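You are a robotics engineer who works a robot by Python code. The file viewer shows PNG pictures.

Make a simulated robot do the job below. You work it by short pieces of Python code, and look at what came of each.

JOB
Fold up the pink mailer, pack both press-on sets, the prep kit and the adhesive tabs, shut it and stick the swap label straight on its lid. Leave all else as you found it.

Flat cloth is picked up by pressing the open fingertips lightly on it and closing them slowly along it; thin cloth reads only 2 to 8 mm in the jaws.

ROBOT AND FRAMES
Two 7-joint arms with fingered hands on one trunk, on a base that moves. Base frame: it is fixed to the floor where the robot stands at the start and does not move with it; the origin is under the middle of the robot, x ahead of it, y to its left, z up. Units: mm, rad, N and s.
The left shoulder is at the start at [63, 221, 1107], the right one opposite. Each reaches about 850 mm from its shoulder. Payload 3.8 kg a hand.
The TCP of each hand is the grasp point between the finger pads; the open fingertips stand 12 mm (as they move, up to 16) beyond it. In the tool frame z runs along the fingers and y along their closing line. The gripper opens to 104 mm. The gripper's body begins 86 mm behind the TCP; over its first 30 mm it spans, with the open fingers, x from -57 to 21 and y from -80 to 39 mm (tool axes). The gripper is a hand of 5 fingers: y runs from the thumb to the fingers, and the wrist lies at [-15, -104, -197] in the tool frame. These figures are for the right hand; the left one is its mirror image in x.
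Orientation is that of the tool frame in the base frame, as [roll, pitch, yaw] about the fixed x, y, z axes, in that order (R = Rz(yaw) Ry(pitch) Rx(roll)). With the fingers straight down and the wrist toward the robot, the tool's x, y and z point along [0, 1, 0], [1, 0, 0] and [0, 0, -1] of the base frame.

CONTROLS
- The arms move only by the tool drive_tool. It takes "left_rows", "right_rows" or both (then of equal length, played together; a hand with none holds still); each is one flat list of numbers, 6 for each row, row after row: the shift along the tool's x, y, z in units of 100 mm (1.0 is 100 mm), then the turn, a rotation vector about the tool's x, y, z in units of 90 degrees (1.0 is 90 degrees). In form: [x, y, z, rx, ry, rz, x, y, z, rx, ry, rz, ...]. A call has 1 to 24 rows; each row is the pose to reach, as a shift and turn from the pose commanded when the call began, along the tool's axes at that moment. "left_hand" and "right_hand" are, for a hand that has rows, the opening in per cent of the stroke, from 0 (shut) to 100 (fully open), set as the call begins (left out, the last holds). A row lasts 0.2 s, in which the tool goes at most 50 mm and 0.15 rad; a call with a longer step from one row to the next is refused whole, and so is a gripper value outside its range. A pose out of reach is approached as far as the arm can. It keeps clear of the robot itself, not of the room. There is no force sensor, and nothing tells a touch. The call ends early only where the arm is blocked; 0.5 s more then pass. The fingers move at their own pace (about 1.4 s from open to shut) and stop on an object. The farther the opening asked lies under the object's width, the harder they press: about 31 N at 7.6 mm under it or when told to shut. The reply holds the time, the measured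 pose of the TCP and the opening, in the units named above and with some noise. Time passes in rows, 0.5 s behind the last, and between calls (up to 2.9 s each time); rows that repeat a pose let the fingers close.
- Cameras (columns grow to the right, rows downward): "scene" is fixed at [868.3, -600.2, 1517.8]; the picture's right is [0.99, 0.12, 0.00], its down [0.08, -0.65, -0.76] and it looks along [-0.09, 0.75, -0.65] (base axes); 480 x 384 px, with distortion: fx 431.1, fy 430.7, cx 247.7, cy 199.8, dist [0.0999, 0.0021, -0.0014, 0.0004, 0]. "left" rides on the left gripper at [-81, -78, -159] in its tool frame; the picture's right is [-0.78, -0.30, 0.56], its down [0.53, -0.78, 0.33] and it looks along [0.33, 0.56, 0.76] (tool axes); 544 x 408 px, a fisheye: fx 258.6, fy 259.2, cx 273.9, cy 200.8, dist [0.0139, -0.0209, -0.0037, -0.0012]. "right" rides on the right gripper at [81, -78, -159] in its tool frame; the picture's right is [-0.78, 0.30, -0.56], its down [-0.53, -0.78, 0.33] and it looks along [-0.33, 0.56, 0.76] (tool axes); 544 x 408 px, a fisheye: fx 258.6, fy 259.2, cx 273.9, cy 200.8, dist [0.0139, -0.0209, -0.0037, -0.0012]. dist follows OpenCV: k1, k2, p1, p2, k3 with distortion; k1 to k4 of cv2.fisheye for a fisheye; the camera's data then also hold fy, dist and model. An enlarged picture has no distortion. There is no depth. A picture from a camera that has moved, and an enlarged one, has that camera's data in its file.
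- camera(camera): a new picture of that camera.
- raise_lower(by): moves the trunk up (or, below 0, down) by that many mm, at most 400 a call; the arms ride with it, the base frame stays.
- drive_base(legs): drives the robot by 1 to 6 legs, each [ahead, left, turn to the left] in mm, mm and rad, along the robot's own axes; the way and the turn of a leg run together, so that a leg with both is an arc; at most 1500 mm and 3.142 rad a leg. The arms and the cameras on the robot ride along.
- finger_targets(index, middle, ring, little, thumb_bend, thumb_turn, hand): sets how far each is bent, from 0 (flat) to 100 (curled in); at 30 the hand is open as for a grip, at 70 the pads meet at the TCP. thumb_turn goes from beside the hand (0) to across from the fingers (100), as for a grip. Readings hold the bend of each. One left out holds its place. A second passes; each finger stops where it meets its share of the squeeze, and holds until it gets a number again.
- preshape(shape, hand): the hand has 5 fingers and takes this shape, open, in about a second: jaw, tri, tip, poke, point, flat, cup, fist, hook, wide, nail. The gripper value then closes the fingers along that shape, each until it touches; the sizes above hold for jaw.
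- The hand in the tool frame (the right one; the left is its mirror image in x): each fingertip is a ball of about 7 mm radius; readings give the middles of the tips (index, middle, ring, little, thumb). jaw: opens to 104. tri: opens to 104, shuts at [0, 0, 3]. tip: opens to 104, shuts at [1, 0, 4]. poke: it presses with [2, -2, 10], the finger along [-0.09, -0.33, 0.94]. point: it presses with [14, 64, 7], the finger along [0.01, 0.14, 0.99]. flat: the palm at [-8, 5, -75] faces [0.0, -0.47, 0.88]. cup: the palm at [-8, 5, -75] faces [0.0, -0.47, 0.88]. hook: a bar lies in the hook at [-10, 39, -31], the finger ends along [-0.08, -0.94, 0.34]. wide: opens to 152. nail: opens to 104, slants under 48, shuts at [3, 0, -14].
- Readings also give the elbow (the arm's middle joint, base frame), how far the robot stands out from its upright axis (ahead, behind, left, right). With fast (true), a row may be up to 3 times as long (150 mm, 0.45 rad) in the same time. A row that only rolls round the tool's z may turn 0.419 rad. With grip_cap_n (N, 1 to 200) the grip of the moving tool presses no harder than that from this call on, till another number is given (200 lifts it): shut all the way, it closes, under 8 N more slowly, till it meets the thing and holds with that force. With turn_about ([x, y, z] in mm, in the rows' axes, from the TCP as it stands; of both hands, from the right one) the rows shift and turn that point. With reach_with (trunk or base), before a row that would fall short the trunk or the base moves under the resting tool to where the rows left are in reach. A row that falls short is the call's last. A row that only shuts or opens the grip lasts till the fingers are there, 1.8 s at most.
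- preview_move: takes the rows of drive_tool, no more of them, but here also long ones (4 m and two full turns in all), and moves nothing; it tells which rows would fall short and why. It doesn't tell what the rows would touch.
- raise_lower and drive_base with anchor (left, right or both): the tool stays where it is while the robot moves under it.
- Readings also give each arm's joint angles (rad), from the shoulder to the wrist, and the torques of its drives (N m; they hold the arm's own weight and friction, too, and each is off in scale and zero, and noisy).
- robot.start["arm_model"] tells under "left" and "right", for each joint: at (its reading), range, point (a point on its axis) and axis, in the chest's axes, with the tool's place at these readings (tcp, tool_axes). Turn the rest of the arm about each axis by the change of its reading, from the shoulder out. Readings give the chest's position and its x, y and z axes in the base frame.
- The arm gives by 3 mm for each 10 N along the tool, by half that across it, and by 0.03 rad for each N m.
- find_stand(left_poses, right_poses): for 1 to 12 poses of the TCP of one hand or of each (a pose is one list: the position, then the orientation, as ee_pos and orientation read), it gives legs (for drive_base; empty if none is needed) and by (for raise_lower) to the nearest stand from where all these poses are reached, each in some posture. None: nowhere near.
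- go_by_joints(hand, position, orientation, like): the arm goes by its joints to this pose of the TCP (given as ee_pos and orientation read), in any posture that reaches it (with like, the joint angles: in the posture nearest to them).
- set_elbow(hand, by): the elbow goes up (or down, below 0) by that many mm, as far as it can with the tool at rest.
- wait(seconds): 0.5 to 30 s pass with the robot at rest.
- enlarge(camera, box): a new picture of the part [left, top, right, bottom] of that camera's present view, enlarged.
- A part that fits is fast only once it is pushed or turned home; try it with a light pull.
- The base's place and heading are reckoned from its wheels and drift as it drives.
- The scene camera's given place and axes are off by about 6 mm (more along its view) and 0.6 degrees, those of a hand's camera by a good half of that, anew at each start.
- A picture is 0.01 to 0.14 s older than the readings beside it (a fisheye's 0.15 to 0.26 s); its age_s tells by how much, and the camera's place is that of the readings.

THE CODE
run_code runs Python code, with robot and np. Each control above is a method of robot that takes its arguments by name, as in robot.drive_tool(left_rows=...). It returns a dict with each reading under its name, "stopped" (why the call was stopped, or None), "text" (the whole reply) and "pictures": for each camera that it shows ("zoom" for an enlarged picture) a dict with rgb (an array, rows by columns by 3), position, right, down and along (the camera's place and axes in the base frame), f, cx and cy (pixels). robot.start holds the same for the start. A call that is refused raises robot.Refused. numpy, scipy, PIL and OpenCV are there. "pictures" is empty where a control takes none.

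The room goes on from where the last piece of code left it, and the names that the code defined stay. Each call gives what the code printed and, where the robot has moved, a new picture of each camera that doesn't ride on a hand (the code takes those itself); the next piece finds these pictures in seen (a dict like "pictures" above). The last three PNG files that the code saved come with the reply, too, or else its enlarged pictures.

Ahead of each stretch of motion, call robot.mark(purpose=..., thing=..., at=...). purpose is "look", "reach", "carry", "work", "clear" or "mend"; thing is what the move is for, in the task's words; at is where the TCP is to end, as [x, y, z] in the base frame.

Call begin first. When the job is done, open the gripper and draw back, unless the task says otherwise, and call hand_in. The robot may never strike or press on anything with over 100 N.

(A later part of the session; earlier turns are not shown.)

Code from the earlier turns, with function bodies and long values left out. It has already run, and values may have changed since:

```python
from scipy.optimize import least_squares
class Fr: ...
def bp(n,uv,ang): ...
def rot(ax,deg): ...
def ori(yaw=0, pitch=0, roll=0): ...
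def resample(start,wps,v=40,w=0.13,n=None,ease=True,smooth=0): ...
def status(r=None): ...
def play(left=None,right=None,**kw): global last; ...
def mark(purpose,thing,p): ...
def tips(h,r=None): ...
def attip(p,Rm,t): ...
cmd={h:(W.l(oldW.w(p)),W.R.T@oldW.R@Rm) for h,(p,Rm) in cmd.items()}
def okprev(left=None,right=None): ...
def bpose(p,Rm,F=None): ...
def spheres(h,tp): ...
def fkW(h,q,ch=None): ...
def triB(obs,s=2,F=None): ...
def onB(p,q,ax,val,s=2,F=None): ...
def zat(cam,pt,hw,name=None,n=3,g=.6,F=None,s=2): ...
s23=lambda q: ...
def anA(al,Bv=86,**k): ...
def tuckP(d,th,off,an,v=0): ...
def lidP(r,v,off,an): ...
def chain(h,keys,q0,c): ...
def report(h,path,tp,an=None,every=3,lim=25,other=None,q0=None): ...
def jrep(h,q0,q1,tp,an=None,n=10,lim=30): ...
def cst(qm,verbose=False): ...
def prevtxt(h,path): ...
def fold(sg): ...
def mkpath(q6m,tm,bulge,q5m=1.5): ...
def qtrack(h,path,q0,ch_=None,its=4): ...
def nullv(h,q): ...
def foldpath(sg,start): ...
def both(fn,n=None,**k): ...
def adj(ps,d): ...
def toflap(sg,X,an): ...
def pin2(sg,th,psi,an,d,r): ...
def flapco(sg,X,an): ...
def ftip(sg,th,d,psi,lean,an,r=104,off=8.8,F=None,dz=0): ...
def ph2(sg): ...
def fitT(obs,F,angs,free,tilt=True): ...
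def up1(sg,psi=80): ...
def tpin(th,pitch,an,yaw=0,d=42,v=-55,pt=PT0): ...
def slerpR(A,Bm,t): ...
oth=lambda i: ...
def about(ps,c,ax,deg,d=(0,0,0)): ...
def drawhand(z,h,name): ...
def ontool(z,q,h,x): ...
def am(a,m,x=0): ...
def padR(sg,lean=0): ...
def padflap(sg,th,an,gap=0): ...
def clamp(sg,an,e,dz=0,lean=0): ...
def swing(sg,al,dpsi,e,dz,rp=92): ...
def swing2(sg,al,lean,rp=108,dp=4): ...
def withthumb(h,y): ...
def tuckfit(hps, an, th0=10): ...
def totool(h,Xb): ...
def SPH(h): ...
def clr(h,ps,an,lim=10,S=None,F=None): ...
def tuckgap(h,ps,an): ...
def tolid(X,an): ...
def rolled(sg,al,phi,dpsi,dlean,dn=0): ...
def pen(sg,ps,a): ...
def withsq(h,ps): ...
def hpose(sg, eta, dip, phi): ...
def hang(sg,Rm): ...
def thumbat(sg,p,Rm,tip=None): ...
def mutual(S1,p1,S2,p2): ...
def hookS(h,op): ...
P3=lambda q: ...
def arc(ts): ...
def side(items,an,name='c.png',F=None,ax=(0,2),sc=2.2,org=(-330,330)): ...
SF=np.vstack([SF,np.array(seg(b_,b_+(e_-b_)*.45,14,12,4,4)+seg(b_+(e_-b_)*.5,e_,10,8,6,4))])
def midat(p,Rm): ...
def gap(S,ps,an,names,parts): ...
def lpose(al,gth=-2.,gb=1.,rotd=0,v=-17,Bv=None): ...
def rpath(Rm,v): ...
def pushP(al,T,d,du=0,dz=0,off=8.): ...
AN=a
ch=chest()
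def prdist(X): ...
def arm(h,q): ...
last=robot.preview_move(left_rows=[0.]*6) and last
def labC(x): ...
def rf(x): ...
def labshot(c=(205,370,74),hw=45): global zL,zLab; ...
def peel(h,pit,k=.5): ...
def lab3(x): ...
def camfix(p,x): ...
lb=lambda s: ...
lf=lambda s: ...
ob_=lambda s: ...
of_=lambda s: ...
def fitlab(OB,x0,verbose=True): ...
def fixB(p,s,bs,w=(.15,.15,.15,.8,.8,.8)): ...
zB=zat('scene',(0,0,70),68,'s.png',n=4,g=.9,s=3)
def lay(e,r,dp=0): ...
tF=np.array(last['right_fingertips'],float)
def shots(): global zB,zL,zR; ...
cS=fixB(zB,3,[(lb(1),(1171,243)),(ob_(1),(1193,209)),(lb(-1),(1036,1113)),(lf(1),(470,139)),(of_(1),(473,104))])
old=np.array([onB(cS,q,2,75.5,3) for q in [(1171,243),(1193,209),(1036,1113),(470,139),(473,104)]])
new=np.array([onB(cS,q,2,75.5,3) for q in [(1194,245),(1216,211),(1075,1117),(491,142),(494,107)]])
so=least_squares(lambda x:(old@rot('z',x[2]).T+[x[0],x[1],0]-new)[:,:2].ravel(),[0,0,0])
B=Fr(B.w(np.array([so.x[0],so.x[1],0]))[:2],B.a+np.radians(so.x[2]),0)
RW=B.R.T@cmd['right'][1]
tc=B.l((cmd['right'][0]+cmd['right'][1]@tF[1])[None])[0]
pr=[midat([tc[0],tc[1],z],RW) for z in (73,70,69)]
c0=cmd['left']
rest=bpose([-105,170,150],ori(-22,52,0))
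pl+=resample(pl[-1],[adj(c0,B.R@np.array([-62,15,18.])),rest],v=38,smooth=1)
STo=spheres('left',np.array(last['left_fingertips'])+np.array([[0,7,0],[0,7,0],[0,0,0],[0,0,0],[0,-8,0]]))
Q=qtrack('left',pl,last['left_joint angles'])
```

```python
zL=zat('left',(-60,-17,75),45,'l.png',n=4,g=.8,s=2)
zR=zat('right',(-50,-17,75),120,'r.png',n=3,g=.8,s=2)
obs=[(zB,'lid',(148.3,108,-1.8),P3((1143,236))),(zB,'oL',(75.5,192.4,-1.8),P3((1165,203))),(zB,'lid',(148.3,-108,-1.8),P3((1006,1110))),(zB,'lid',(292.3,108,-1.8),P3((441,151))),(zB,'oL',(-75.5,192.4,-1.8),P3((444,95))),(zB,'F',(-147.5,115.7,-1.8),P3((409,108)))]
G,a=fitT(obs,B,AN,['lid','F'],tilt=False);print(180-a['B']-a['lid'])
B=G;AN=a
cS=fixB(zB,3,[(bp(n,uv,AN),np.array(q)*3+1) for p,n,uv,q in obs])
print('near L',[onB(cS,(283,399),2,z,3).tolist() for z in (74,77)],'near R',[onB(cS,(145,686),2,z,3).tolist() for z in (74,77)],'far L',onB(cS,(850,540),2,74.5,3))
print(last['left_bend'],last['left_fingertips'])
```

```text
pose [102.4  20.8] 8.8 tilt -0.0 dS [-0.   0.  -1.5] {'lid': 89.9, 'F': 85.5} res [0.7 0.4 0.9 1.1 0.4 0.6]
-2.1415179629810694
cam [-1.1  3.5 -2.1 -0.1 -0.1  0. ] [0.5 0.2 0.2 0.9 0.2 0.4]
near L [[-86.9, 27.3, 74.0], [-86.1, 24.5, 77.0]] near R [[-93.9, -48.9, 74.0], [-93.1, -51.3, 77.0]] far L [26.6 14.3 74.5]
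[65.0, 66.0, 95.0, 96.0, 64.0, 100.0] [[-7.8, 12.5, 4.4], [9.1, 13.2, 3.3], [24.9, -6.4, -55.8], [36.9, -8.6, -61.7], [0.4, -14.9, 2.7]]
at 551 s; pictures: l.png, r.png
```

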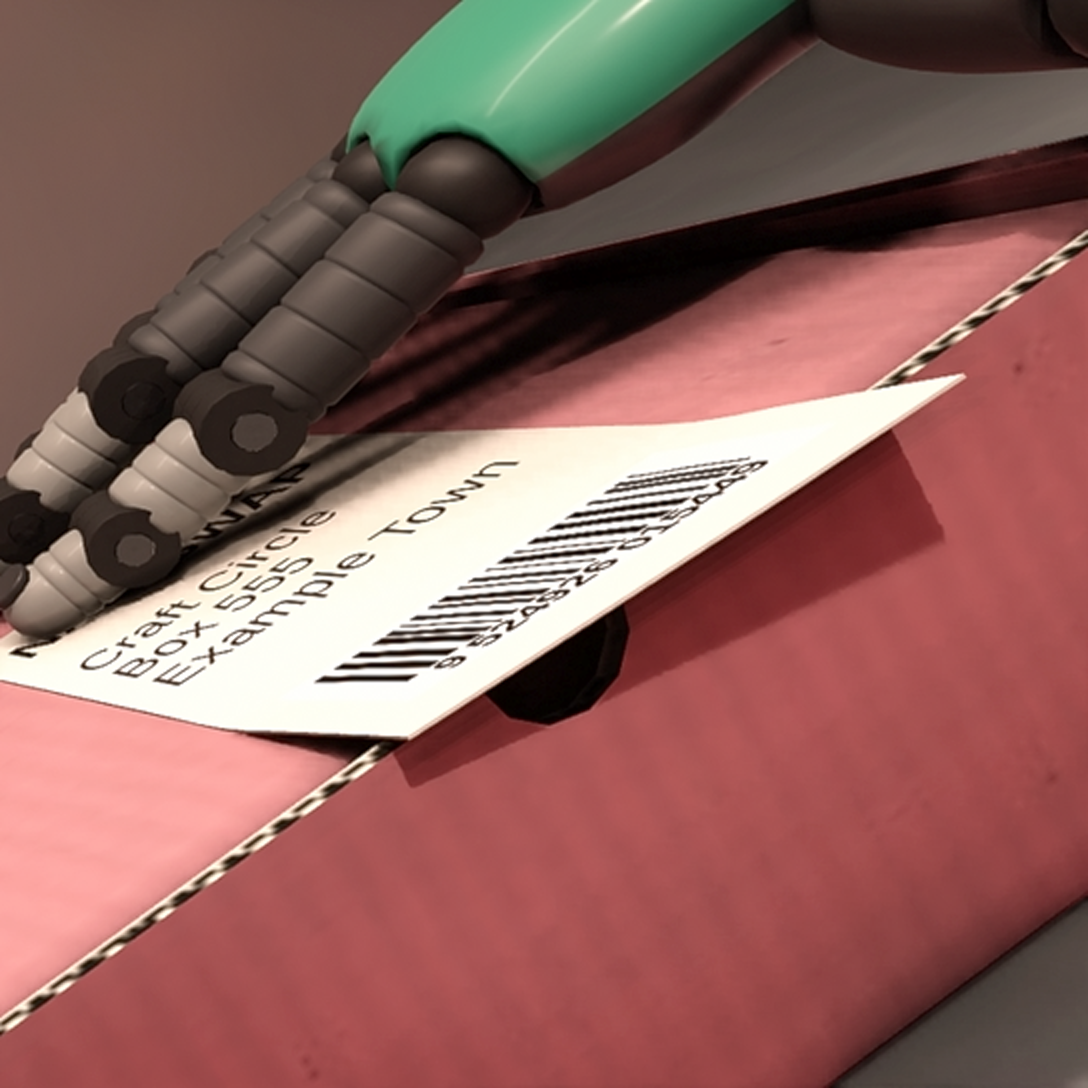

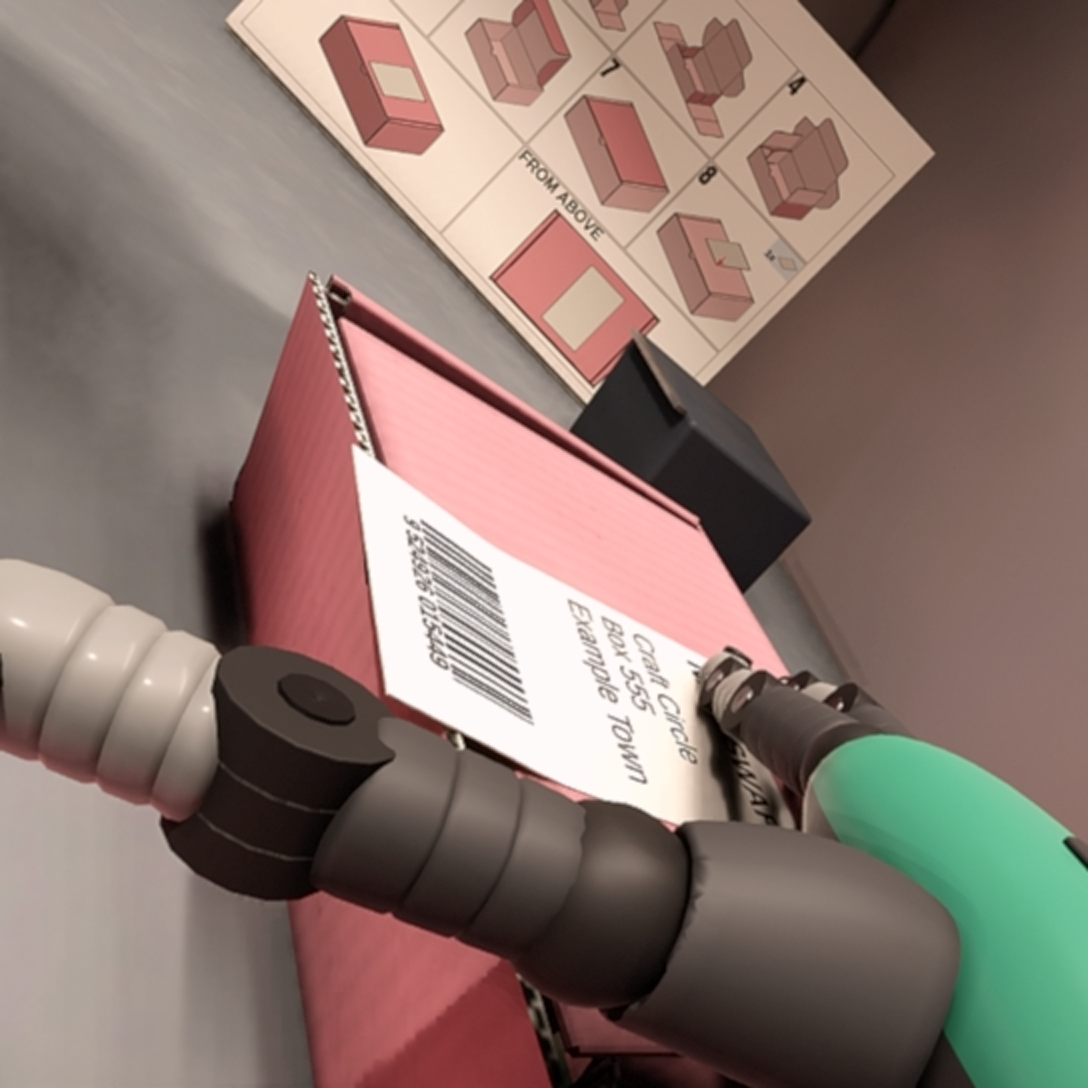

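```python
print(triB([(cS,(np.array((283,399))+.5)/1.5-.5),(zL,(410,740)),(zR,(353,445))]),triB([(cS,(np.array((145,686))+.5)/1.5-.5),(zL,(966,376)),(zR,(387,694))]))
print('F top outer',bp('F',(-147.5,0,-1.8),AN).round(1))
RS=ori(-5.5,57,0)
tO=np.array([[-8.5,16.5,3.8],[9,17.5,3.6],[25,-6.5,-55.5],[37,-8.6,-61.7],[0.2,-18,3]]);SO=spheres('left',tO)
def thumbL(p): return bpose(*attip(p,RS,tO[4]))
t1=thumbL([-95,-17,60.5])
pl=resample(cmd['left'],[thumbL([-135,60,95]),thumbL([-128,-12,66]),thumbL([-112,-17,60.5]),t1],v=32,smooth=1)
Q=qtrack('left',pl,last['left_joint angles'])
for p,q in zip(pl,Q): print(B.l(p[0][None])[0].round(),clr('left',p,AN,12,SO),round(mutual(SF,cmd['right'],SO,p)),q.round(2),fkW('left',q,ch)[1][[3,5]].round().tolist())
print(B.l(tO@t1[1].T+t1[0]).round(1).tolist(),okprev(pl))
```

```text
(array([-87. ,  25.7,  75.3]), array([0.6, 0.4, 0.3])) (array([-94. , -49.8,  75.5]), array([0.6, 0.3, 0.5]))
F top outer [-82.1   0.   72.6]
[-106.  154.  144.]  180 [ 0.42  1.01 -1.29  2.21 -1.08 -1.04  1.83] [[-366.0, 499.0, 279.0], [-240.0, 211.0, 181.0]]
[-111.  130.  136.]  164 [ 0.4   0.86 -1.31  2.15 -1.12 -1.15  1.76] [[-359.0, 471.0, 248.0], [-245.0, 173.0, 168.0]]
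[-117.  104.  127.]  149 [ 0.38  0.71 -1.33  2.07 -1.17 -1.24  1.71] [[-353.0, 437.0, 220.0], [-250.0, 131.0, 154.0]]
[-123.   77.  118.]  135 [ 0.37  0.56 -1.35  1.96 -1.22 -1.33  1.68] [[-349.0, 399.0, 197.0], [-253.0, 89.0, 140.0]]
[-125.   50.  108.]  116 [ 0.36  0.43 -1.36  1.84 -1.26 -1.38  1.67] [[-345.0, 364.0, 182.0], [-252.0, 53.0, 128.0]]
[-124.   23.   97.]  89 [ 0.37  0.34 -1.37  1.73 -1.28 -1.38  1.68] [[-339.0, 337.0, 176.0], [-247.0, 27.0, 117.0]]
[-118.   -0.   87.]  67 [ 0.39  0.25 -1.38  1.62 -1.28 -1.37  1.71] [[-332.0, 312.0, 173.0], [-237.0, 4.0, 107.0]]
[-104.  -14.   80.]  53 [ 0.42  0.19 -1.37  1.53 -1.27 -1.35  1.74] [[-325.0, 296.0, 174.0], [-221.0, -7.0, 99.0]]
[-88. -18.  77.] F/thu:6 F/ind:9 F/mid:10 lid/ind:12 45 [ 0.44  0.17 -1.35  1.48 -1.26 -1.32  1.76] [[-317.0, 291.0, 176.0], [-204.0, -8.0, 97.0]]
[[-76.5, -27.5, 89.0], [-74.4, -10.1, 89.9], [-135.2, 11.8, 102.0], [-140.4, 24.3, 103.6], [-95.0, -17.0, 60.5]] True
at 551 s; pictures: scene
```

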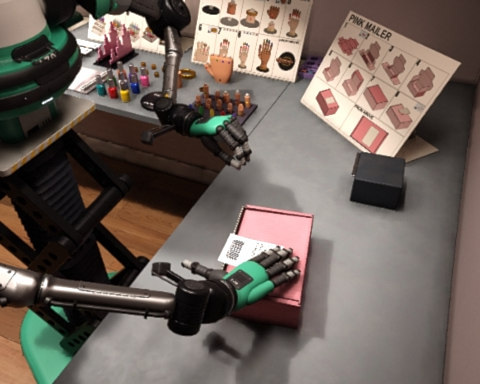

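```python
mark('mend','swap label',t1[0])
if okprev(pl): play(pl,left_hand=20/1.04)
status();print(last['left_fingertips'],B.l(tips('left')).round(1).tolist())
def shots2():
    global zB,zL,zR
    zB=zat('scene',(-30,-10,75),52,'s.png',n=3,g=.9,s=3)
    zL=zat('left',(-70,-20,80),80,'l.png',n=2,g=.6,s=2)
    zR=zat('right',(-65,-17,80),85,'r.png',n=2,g=.6,s=2)
shots2()
```

```text
left pos [18.2 -9.4 78. ] err [-0.2  1.   0.8] roterr [-0.2  0.  -0.1] open 21.3 q [ 0.44  0.17 -1.35  1.48 -1.26 -1.32  1.76]
right pos [ 96.4 -59.2  23.1] err [-0.6  0.7  6. ] roterr [ 1.1 -0.7  0.3] open 164.7 q [ 0.98  0.68 -1.34  1.14  2.27 -0.67 -1.43]
t 552.9 stopped None
[[-8.3, 16.4, 4.3], [9.1, 16.8, 4.1], [24.9, -6.4, -55.8], [36.9, -8.6, -61.7], [-0.2, -17.8, 3.1]] [[-76.1, -26.3, 89.5], [-74.4, -9.0, 89.8], [-135.4, 12.9, 102.9], [-140.4, 25.4, 104.3], [-94.9, -16.4, 61.4]]
at 553 s; pictures: scene, s.png, l.png, r.png
```

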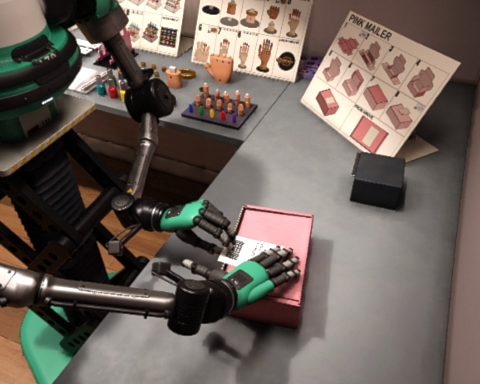

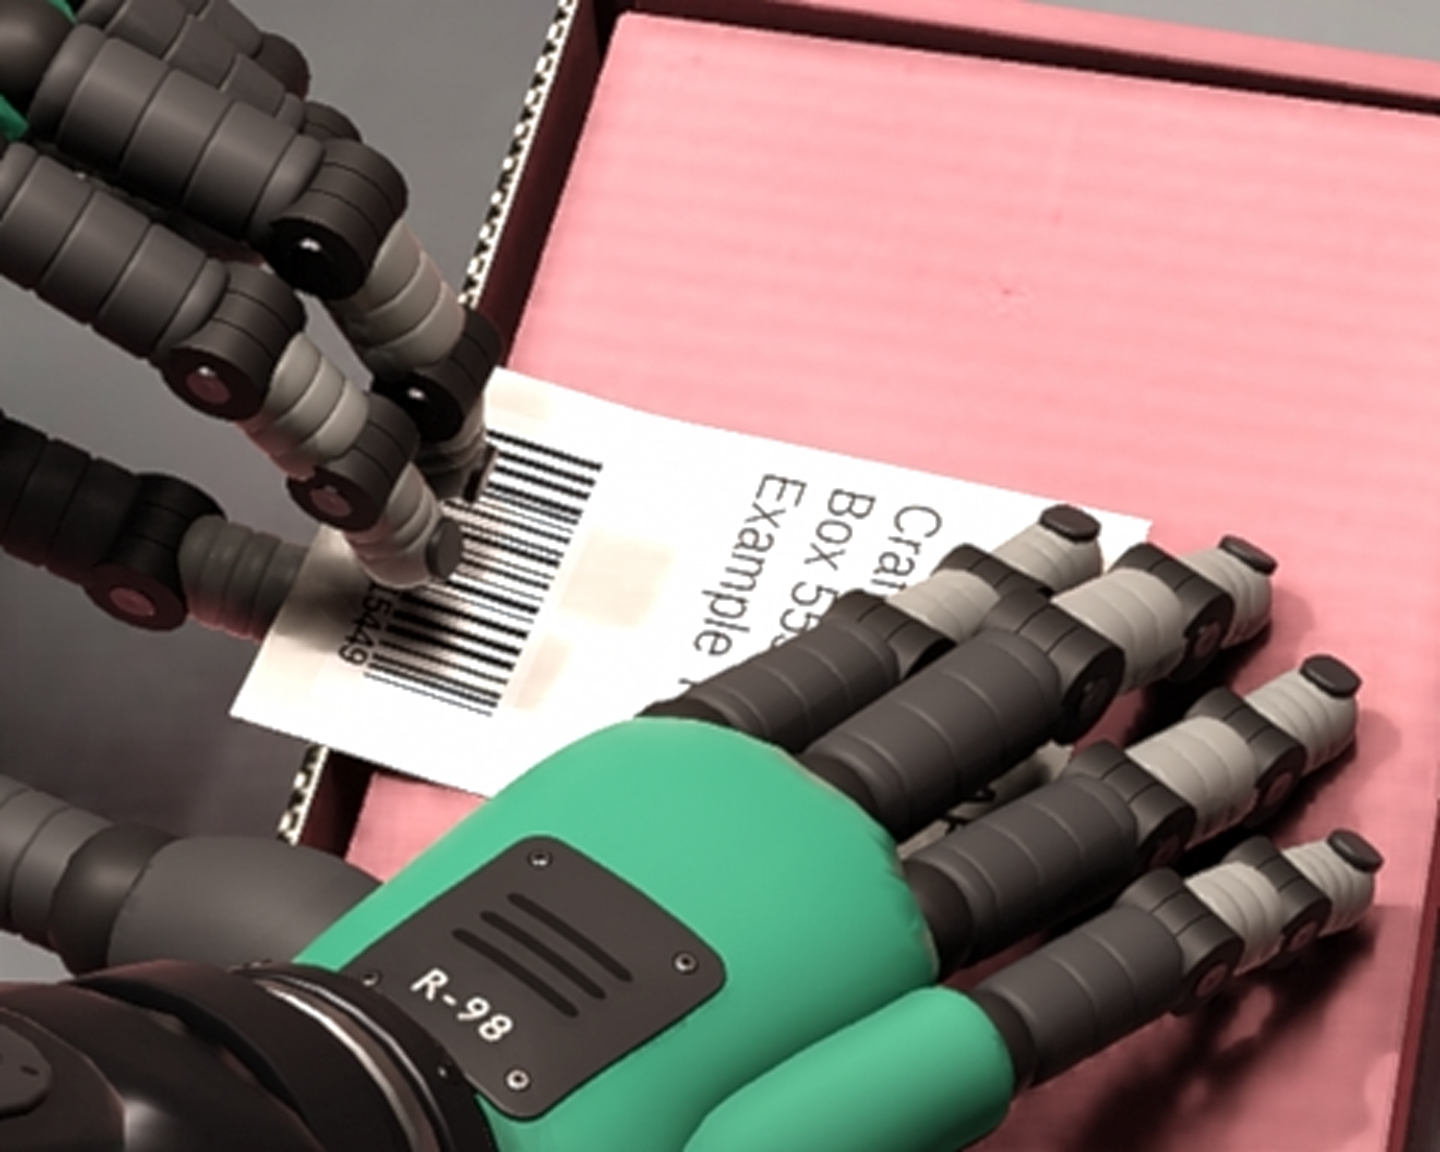

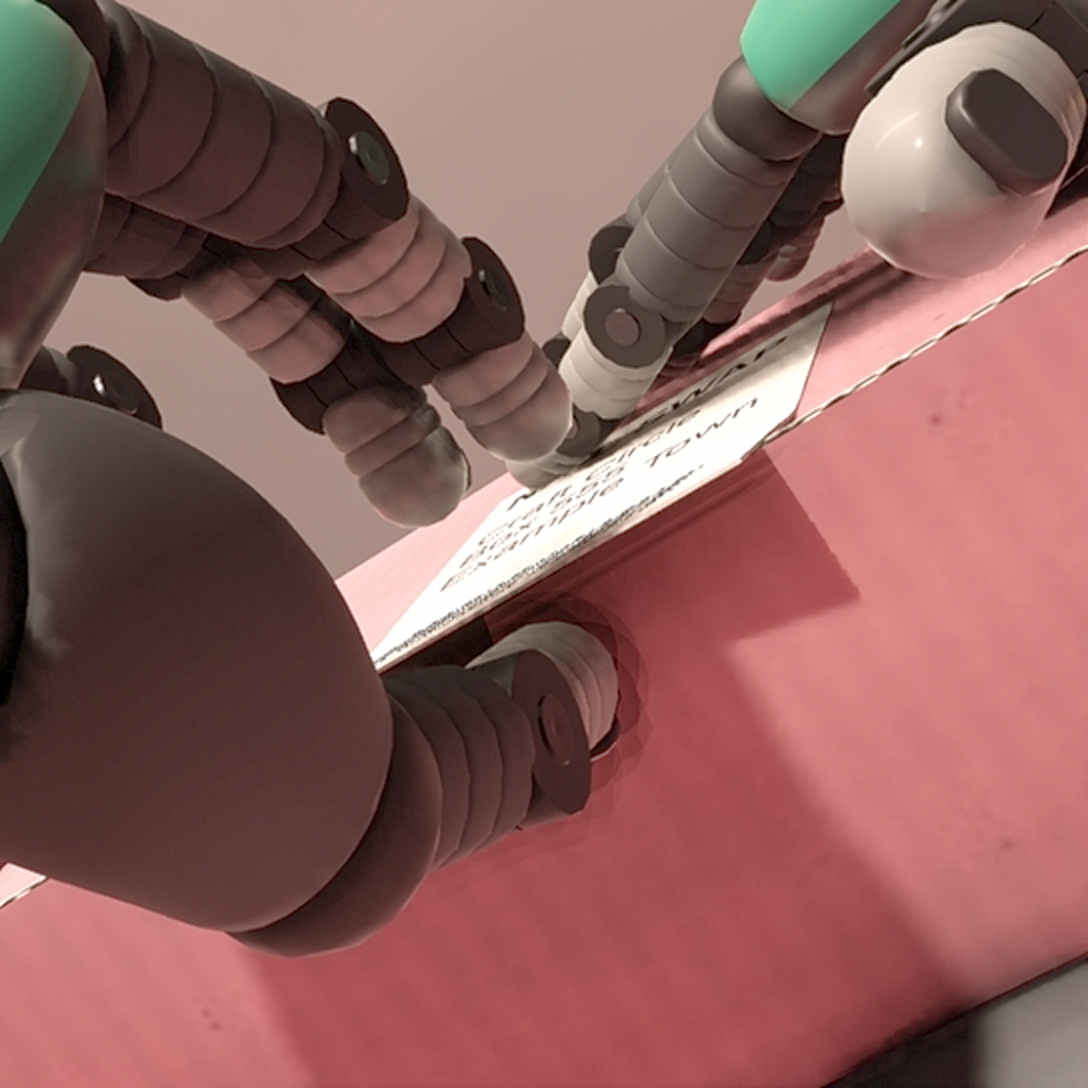

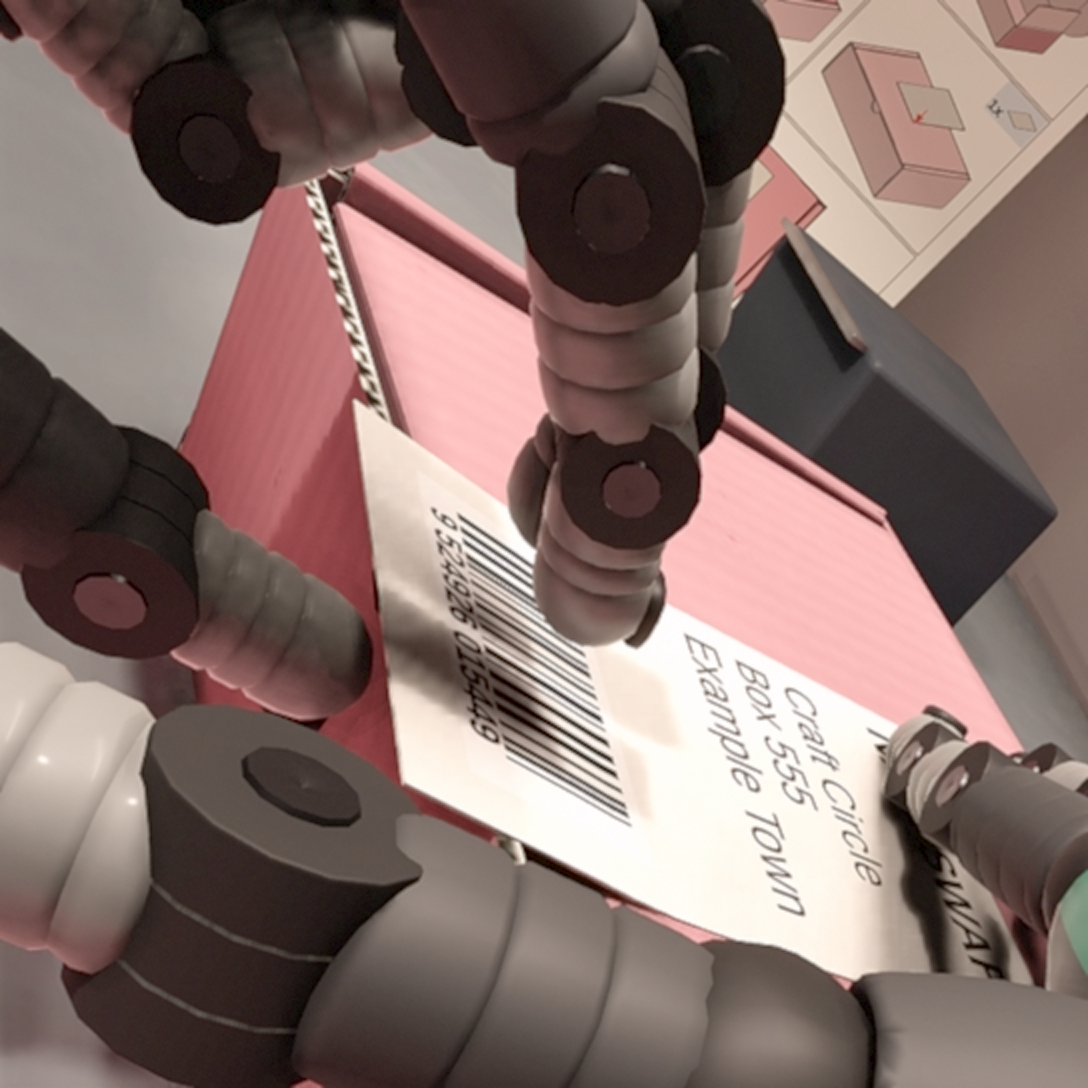

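```python
S3=lambda q:(np.array(q)+.5)/1.5-.5
print('corner',triB([(zB,S3((231,714))),(zR,(403,782))]),'index',triB([(zB,S3((405,540))),(zR,(597,590))]))
print('thumb',triB([(zL,(560,690)),(zR,(317,664))]),'corner',triB([(zL,(746,461)),(zR,(403,782))]),'index',triB([(zL,(520,410)),(zR,(597,590))]))
print('IP',triB([(zB,S3((132,598))),(zR,(110,600))]),triB([(zL,(558,728)),(zR,(110,600))]))
```

```text
corner (array([-94.3, -49.2,  74.9]), array([0.2, 0.2])) index (array([-74.6, -26. ,  90.9]), array([0.3, 0.3]))
thumb (array([-93.2, -17.3,  63.2]), array([0., 0.])) corner (array([-95. , -50.4,  75.4]), array([0.5, 0.5])) index (array([-75.6, -26.9,  91.9]), array([0.3, 0.3]))
IP (array([-116.9,  -22.8,   64.7]), array([0.3, 0.3])) (array([-117.3,  -23.6,   65.5]), array([0.1, 0.1]))
at 553 s; pictures: none, as the robot has not moved
```

```python
OF=np.array([1.5,0,2.6])
pl=[thumbL(np.array([u,-17,z])-OF) for u,z in [(-90.3,65),(-90.1,72),(-88.3,78.5),(-84.5,82),(-80,83.5)]]
mark('mend','swap label',pl[-1][0])
if okprev(pl): play(pl)
status();print(B.l(tips('left')).round(1).tolist())
shots2()
```

```text
left pos [30.1 -8.4 97.2] err [-1.7 -0.1 -0.4] roterr [-0.2  0.3 -0. ] open 19.6 q [ 0.46  0.18 -1.32  1.52 -1.23 -1.3   1.7 ]
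right pos [ 97.2 -58.   22.4] err [0.3 1.9 5.3] roterr [ 0.8 -0.4  0.1] open 165.5 q [ 0.98  0.68 -1.34  1.14  2.26 -0.67 -1.42]
t 554.4 stopped None
[[-64.2, -27.1, 108.6], [-62.5, -9.8, 109.0], [-123.5, 12.0, 122.4], [-128.4, 24.5, 123.8], [-83.8, -16.8, 77.5]]
at 554 s; pictures: scene, s.png, l.png, r.png
```

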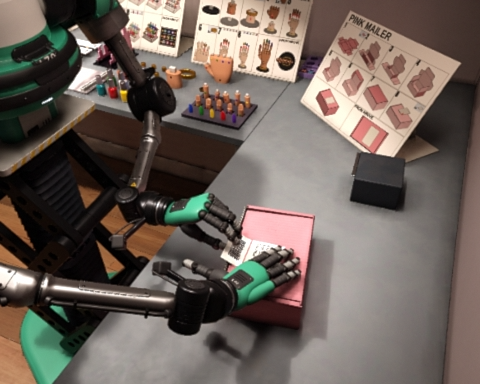

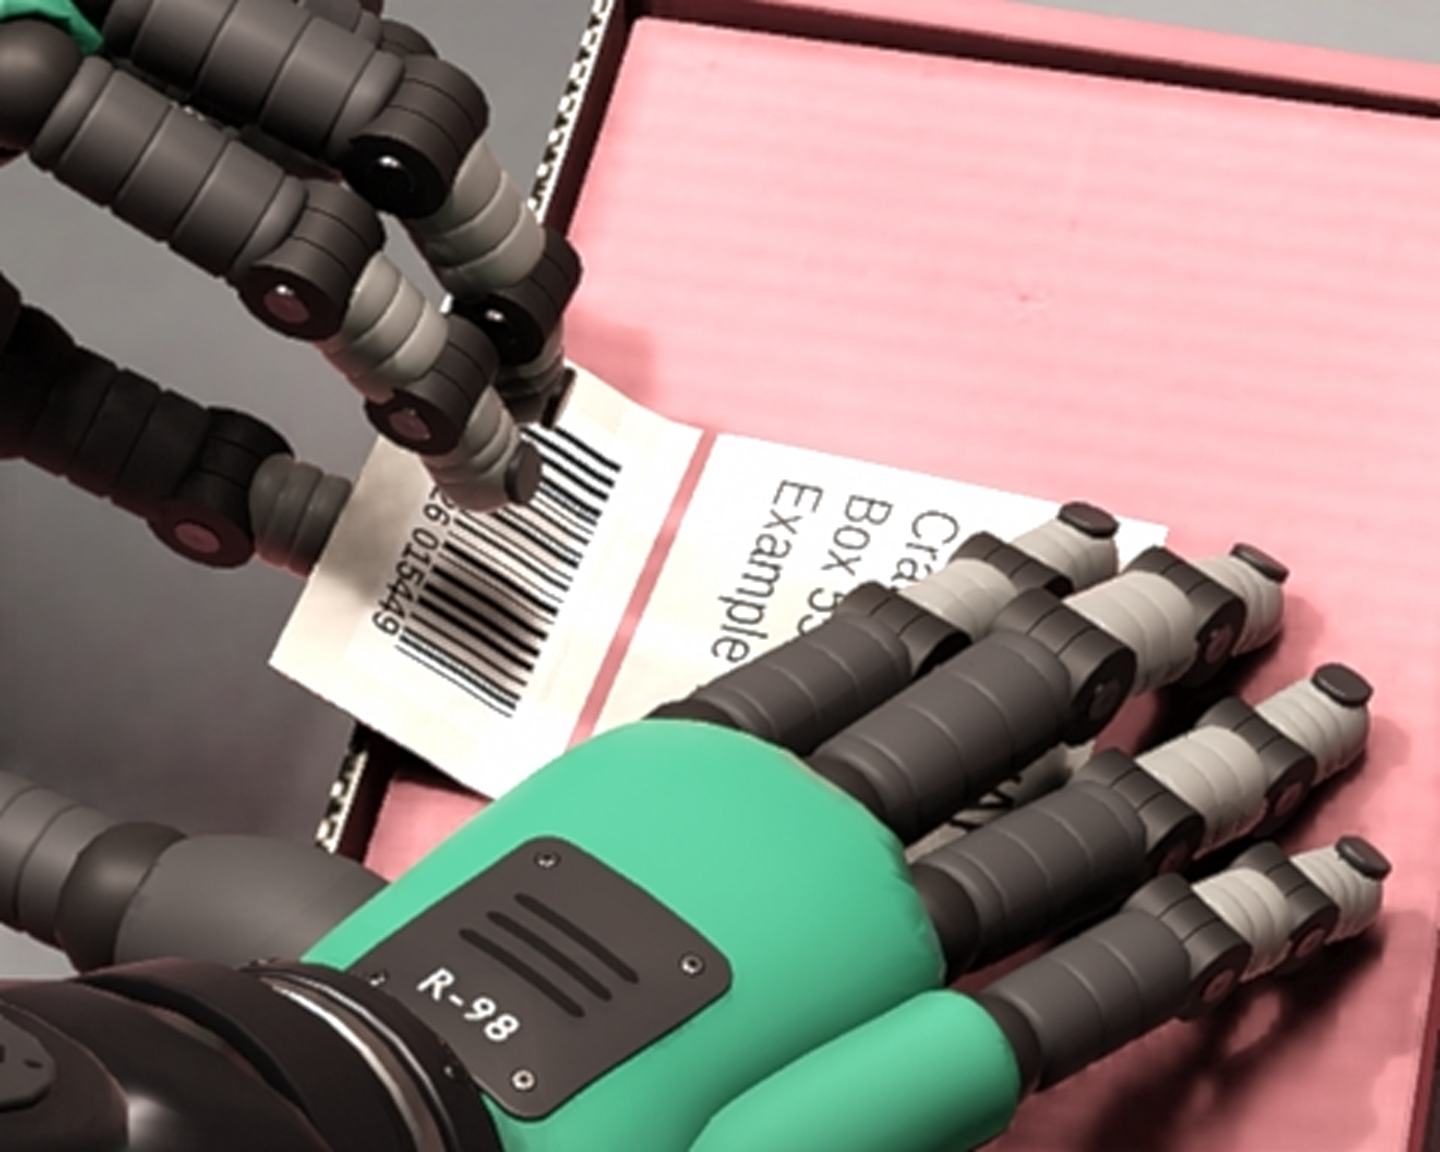

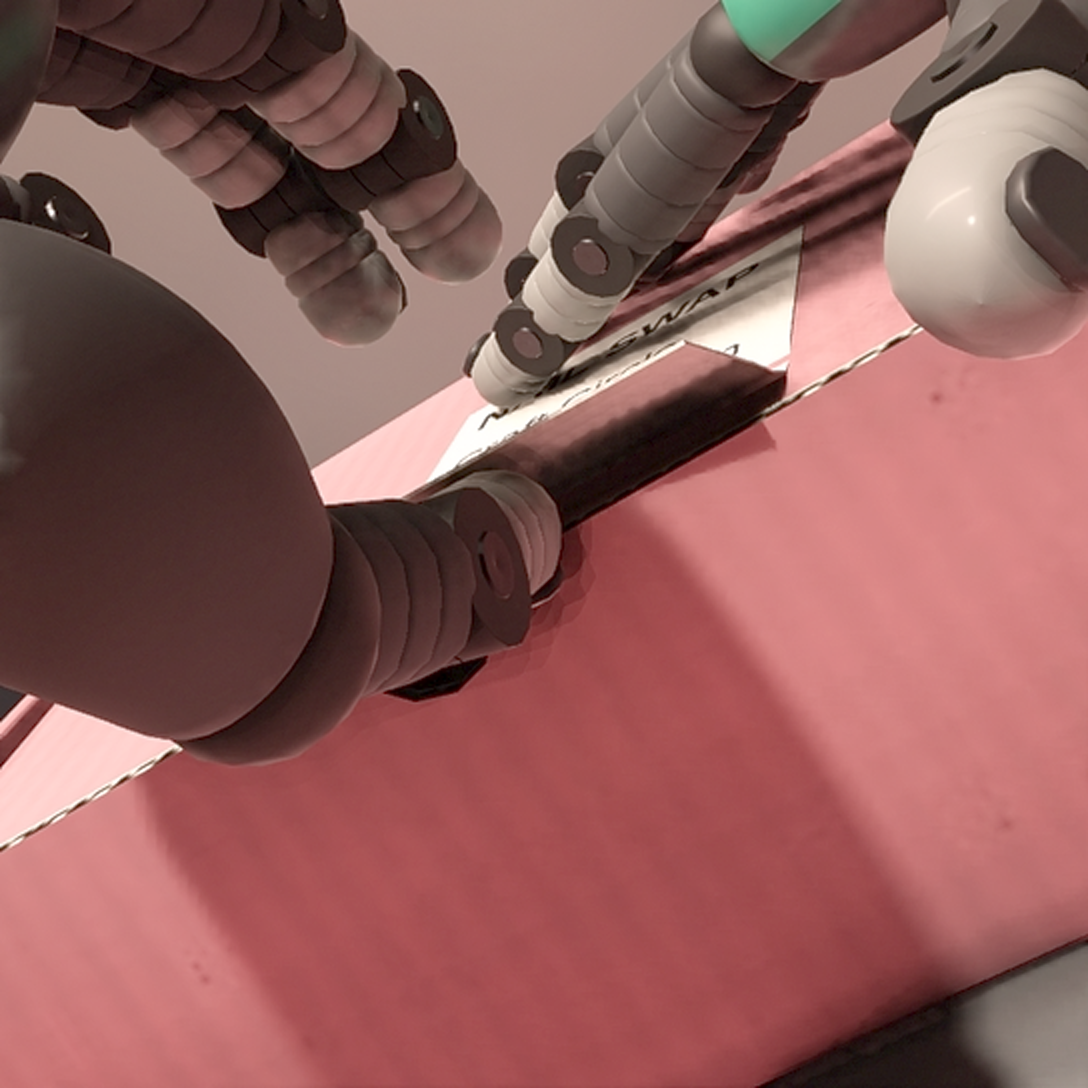

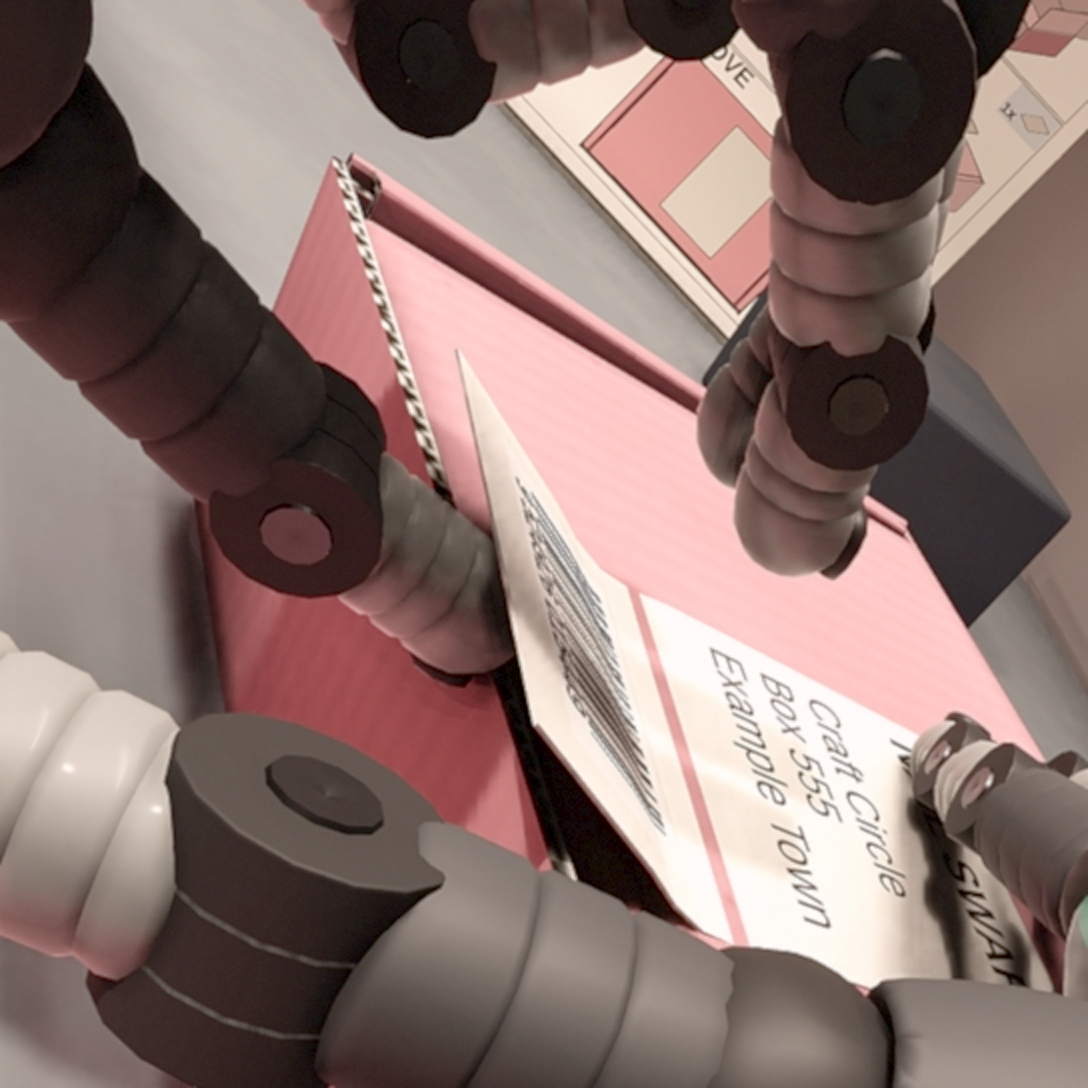

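```python
nr=triB([(zB,S3((269,663))),(zR,(535,725)),(zL,(684,341))]);print('near right',nr)
print('hinge left',triB([(zB,S3((660,417))),(zR,(612,578))]),onB(zB,(660,417),2,72.5,3),'hinge right',onB(zL,(785,373),2,72,2))
print('near left',triB([(zB,S3((447,297))),(zR,(457,348))]),'far left',onB(zB,(1168,525),2,74.3,3),'far right',onB(zL,(803,226),2,74.3,2))
print('thumb',triB([(zL,(500,540)),(zR,(460,612))]),'lid FL',onB(zB,(637,16),2,70.5,3),lf(1))
print(B.l(cmd['left'][0][None]))
```

```text
near right (array([-87.8, -50.8,  88.2]), array([0.3, 0.5, 0.2]))
hinge left (array([-46.9,  19.8,  72.8]), array([1.5, 1.5])) [-47.8  21.8  72.5] hinge right [-57. -54.  72.]
near left (array([-80.6,  24.5,  87.7]), array([0.2, 0.2])) far left [29.1 15.2 74.3] far right [ 16.8 -61.   74.3]
thumb (array([-83. , -17.9,  77.6]), array([0.6, 0.6])) lid FL [-70.4 108.8  70.5] [-72.35611653 108.          70.16118893]
[[-74.26522839 -17.89755429  97.62998733]]
at 554 s; pictures: none, as the robot has not moved
```

```python
g2=adj(cmd['left'],B.R@np.array([.5,0,-5.]))
mark('mend','swap label',g2[0])
play([g2]*4,left_hand=0,grip_cap_n=10)
status();print(last['left_fingertips'],B.l(tips('left')).round(1).tolist())
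shots2()
```

```text
left pos [30.5 -8.8 93.2] err [-1.8 -0.6  0.6] roterr [-0.3  0.4  0.1] open 7.4 q [ 0.46  0.18 -1.32  1.5  -1.23 -1.29  1.72]
right pos [ 97.8 -57.2  23.3] err [0.8 2.6 6.2] roterr [ 0.8 -0.5 -0.1] open 165.4 q [ 0.98  0.68 -1.35  1.14  2.26 -0.66 -1.42]
t 555.7 stopped None
[[-8.0, 3.3, 2.5], [9.3, 5.0, 2.1], [24.8, -6.5, -57.1], [36.1, -7.8, -63.2], [0.2, -15.4, 2.7]] [[-72.5, -26.5, 94.6], [-70.2, -9.3, 96.2], [-124.2, 11.5, 119.1], [-129.0, 23.3, 121.4], [-81.8, -17.5, 78.9]]
at 562 s; pictures: scene, s.png, l.png, r.png
```

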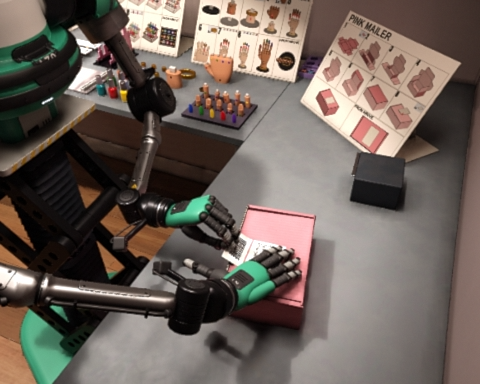

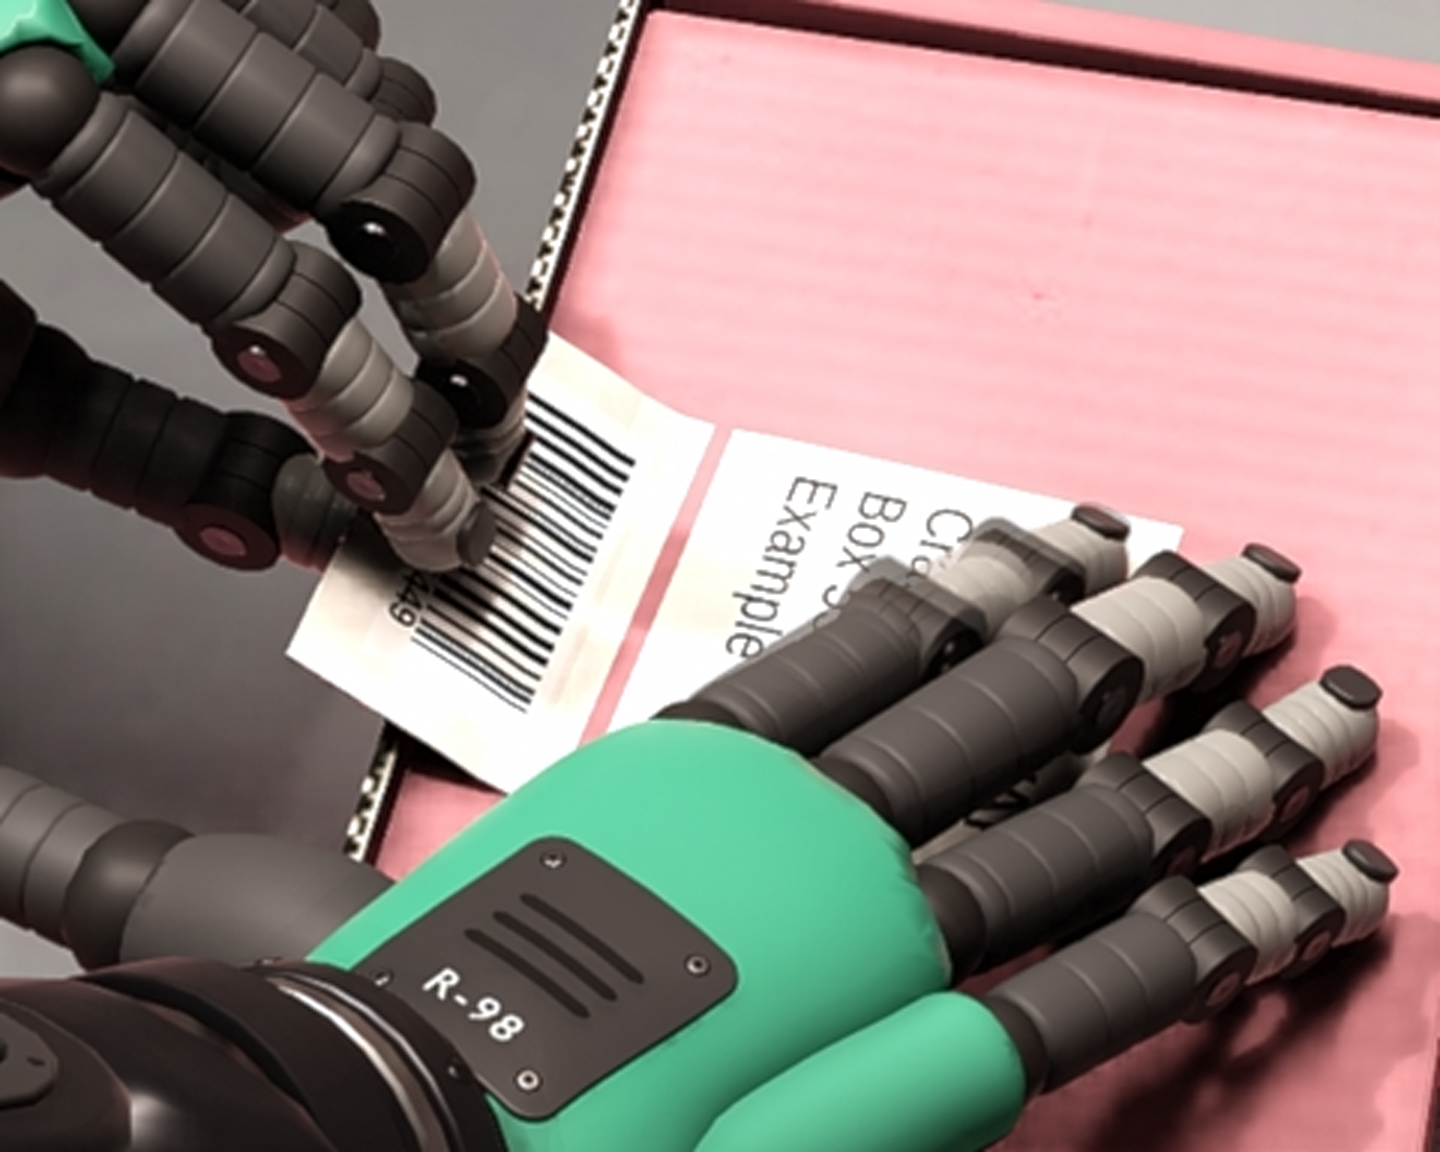

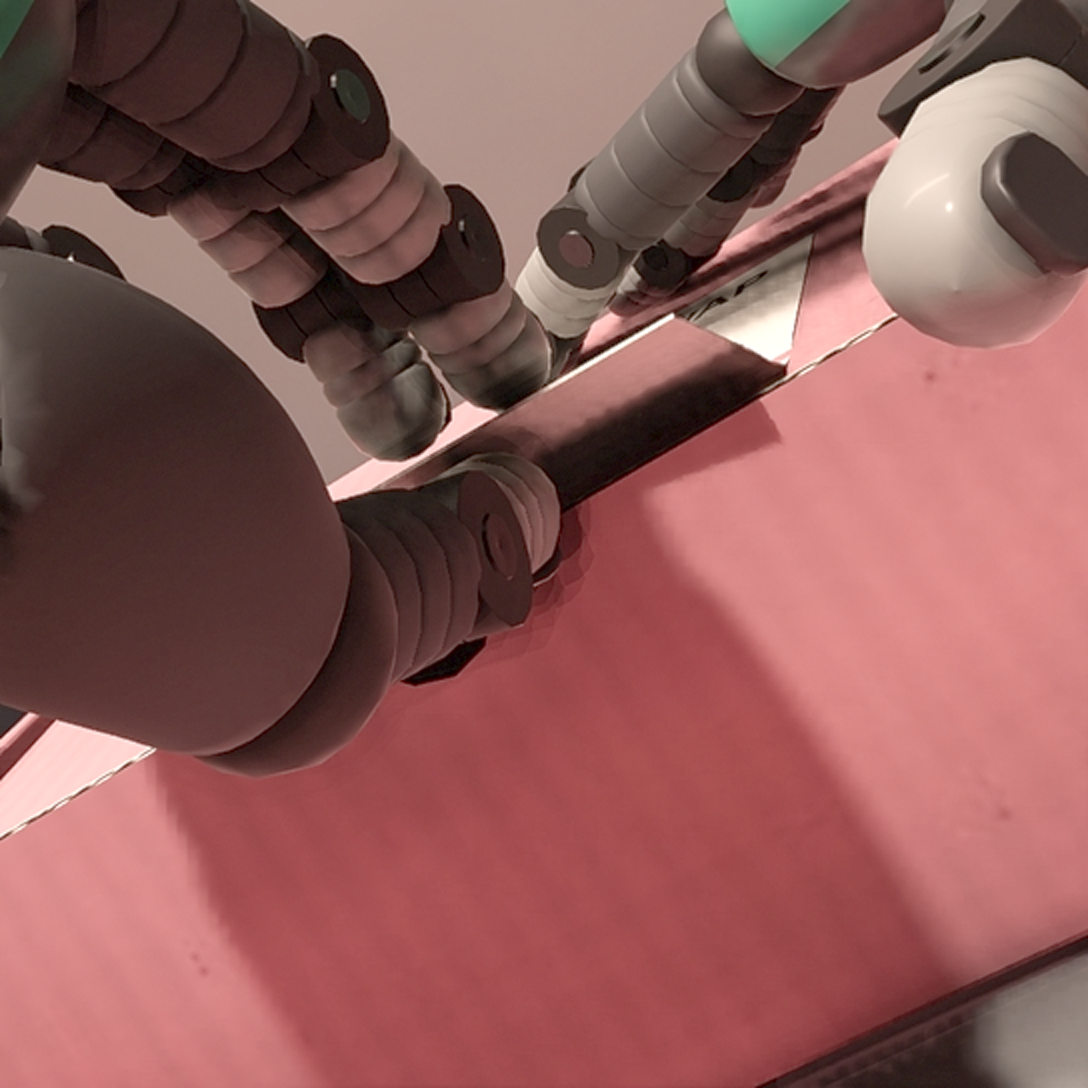

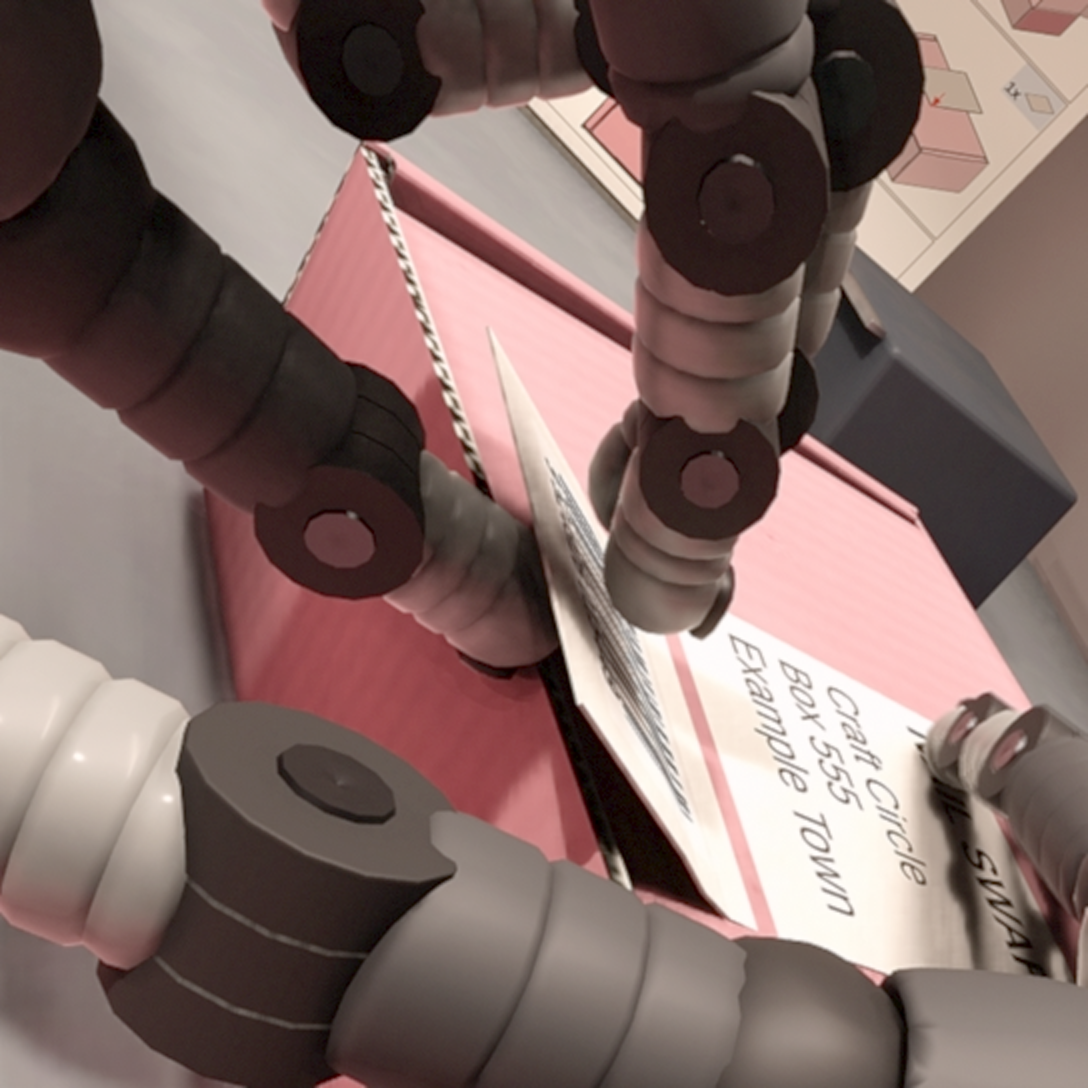

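```python
c0=B.l(cmd['left'][0][None])[0];Rn=cmd['left'][1]
pl=[(B.w(np.array([u,c0[1],z])),Rn) for u,z in [(-75,98.5),(-73.5,100),(-70.5,98.5),(-68.3,96.5)]]
mark('mend','swap label',pl[-1][0])
play(pl,left_hand=11/1.04)
status();print(last['left_fingertips'],B.l(tips('left')).round(1).tolist());print(last['right_bend'],B.l(tips('right')).round(1).tolist())
shots2()
```

```text
left pos [35.8 -7.9 97. ] err [-1.8 -0.5  0.5] roterr [-0.2  0.1  0.1] open 10.8 q [ 0.48  0.18 -1.33  1.5  -1.21 -1.3   1.72]
right pos [ 97.9 -57.3  23.7] err [1.  2.6 6.6] roterr [ 1.  -0.5 -0.1] open 164.8 q [ 0.98  0.68 -1.34  1.14  2.27 -0.66 -1.42]
t 564.8 stopped None
[[-8.9, 11.7, 4.0], [9.0, 13.3, 4.2], [24.5, -6.6, -56.6], [36.9, -8.0, -61.4], [0.2, -14.2, 3.6]] [[-61.3, -27.8, 104.7], [-58.6, -10.1, 105.8], [-118.7, 11.2, 122.3], [-122.3, 24.0, 123.7], [-74.9, -17.5, 83.1]]
[0.0, 0.0, 0.0, 0.0, 10.0, 1.0] [[14.3, 2.3, 79.0], [39.4, 0.0, 79.0], [52.8, -18.6, 78.8], [61.0, -52.5, 84.1], [-143.8, -81.5, 91.8]]
at 565 s; pictures: scene, s.png, l.png, r.png
```

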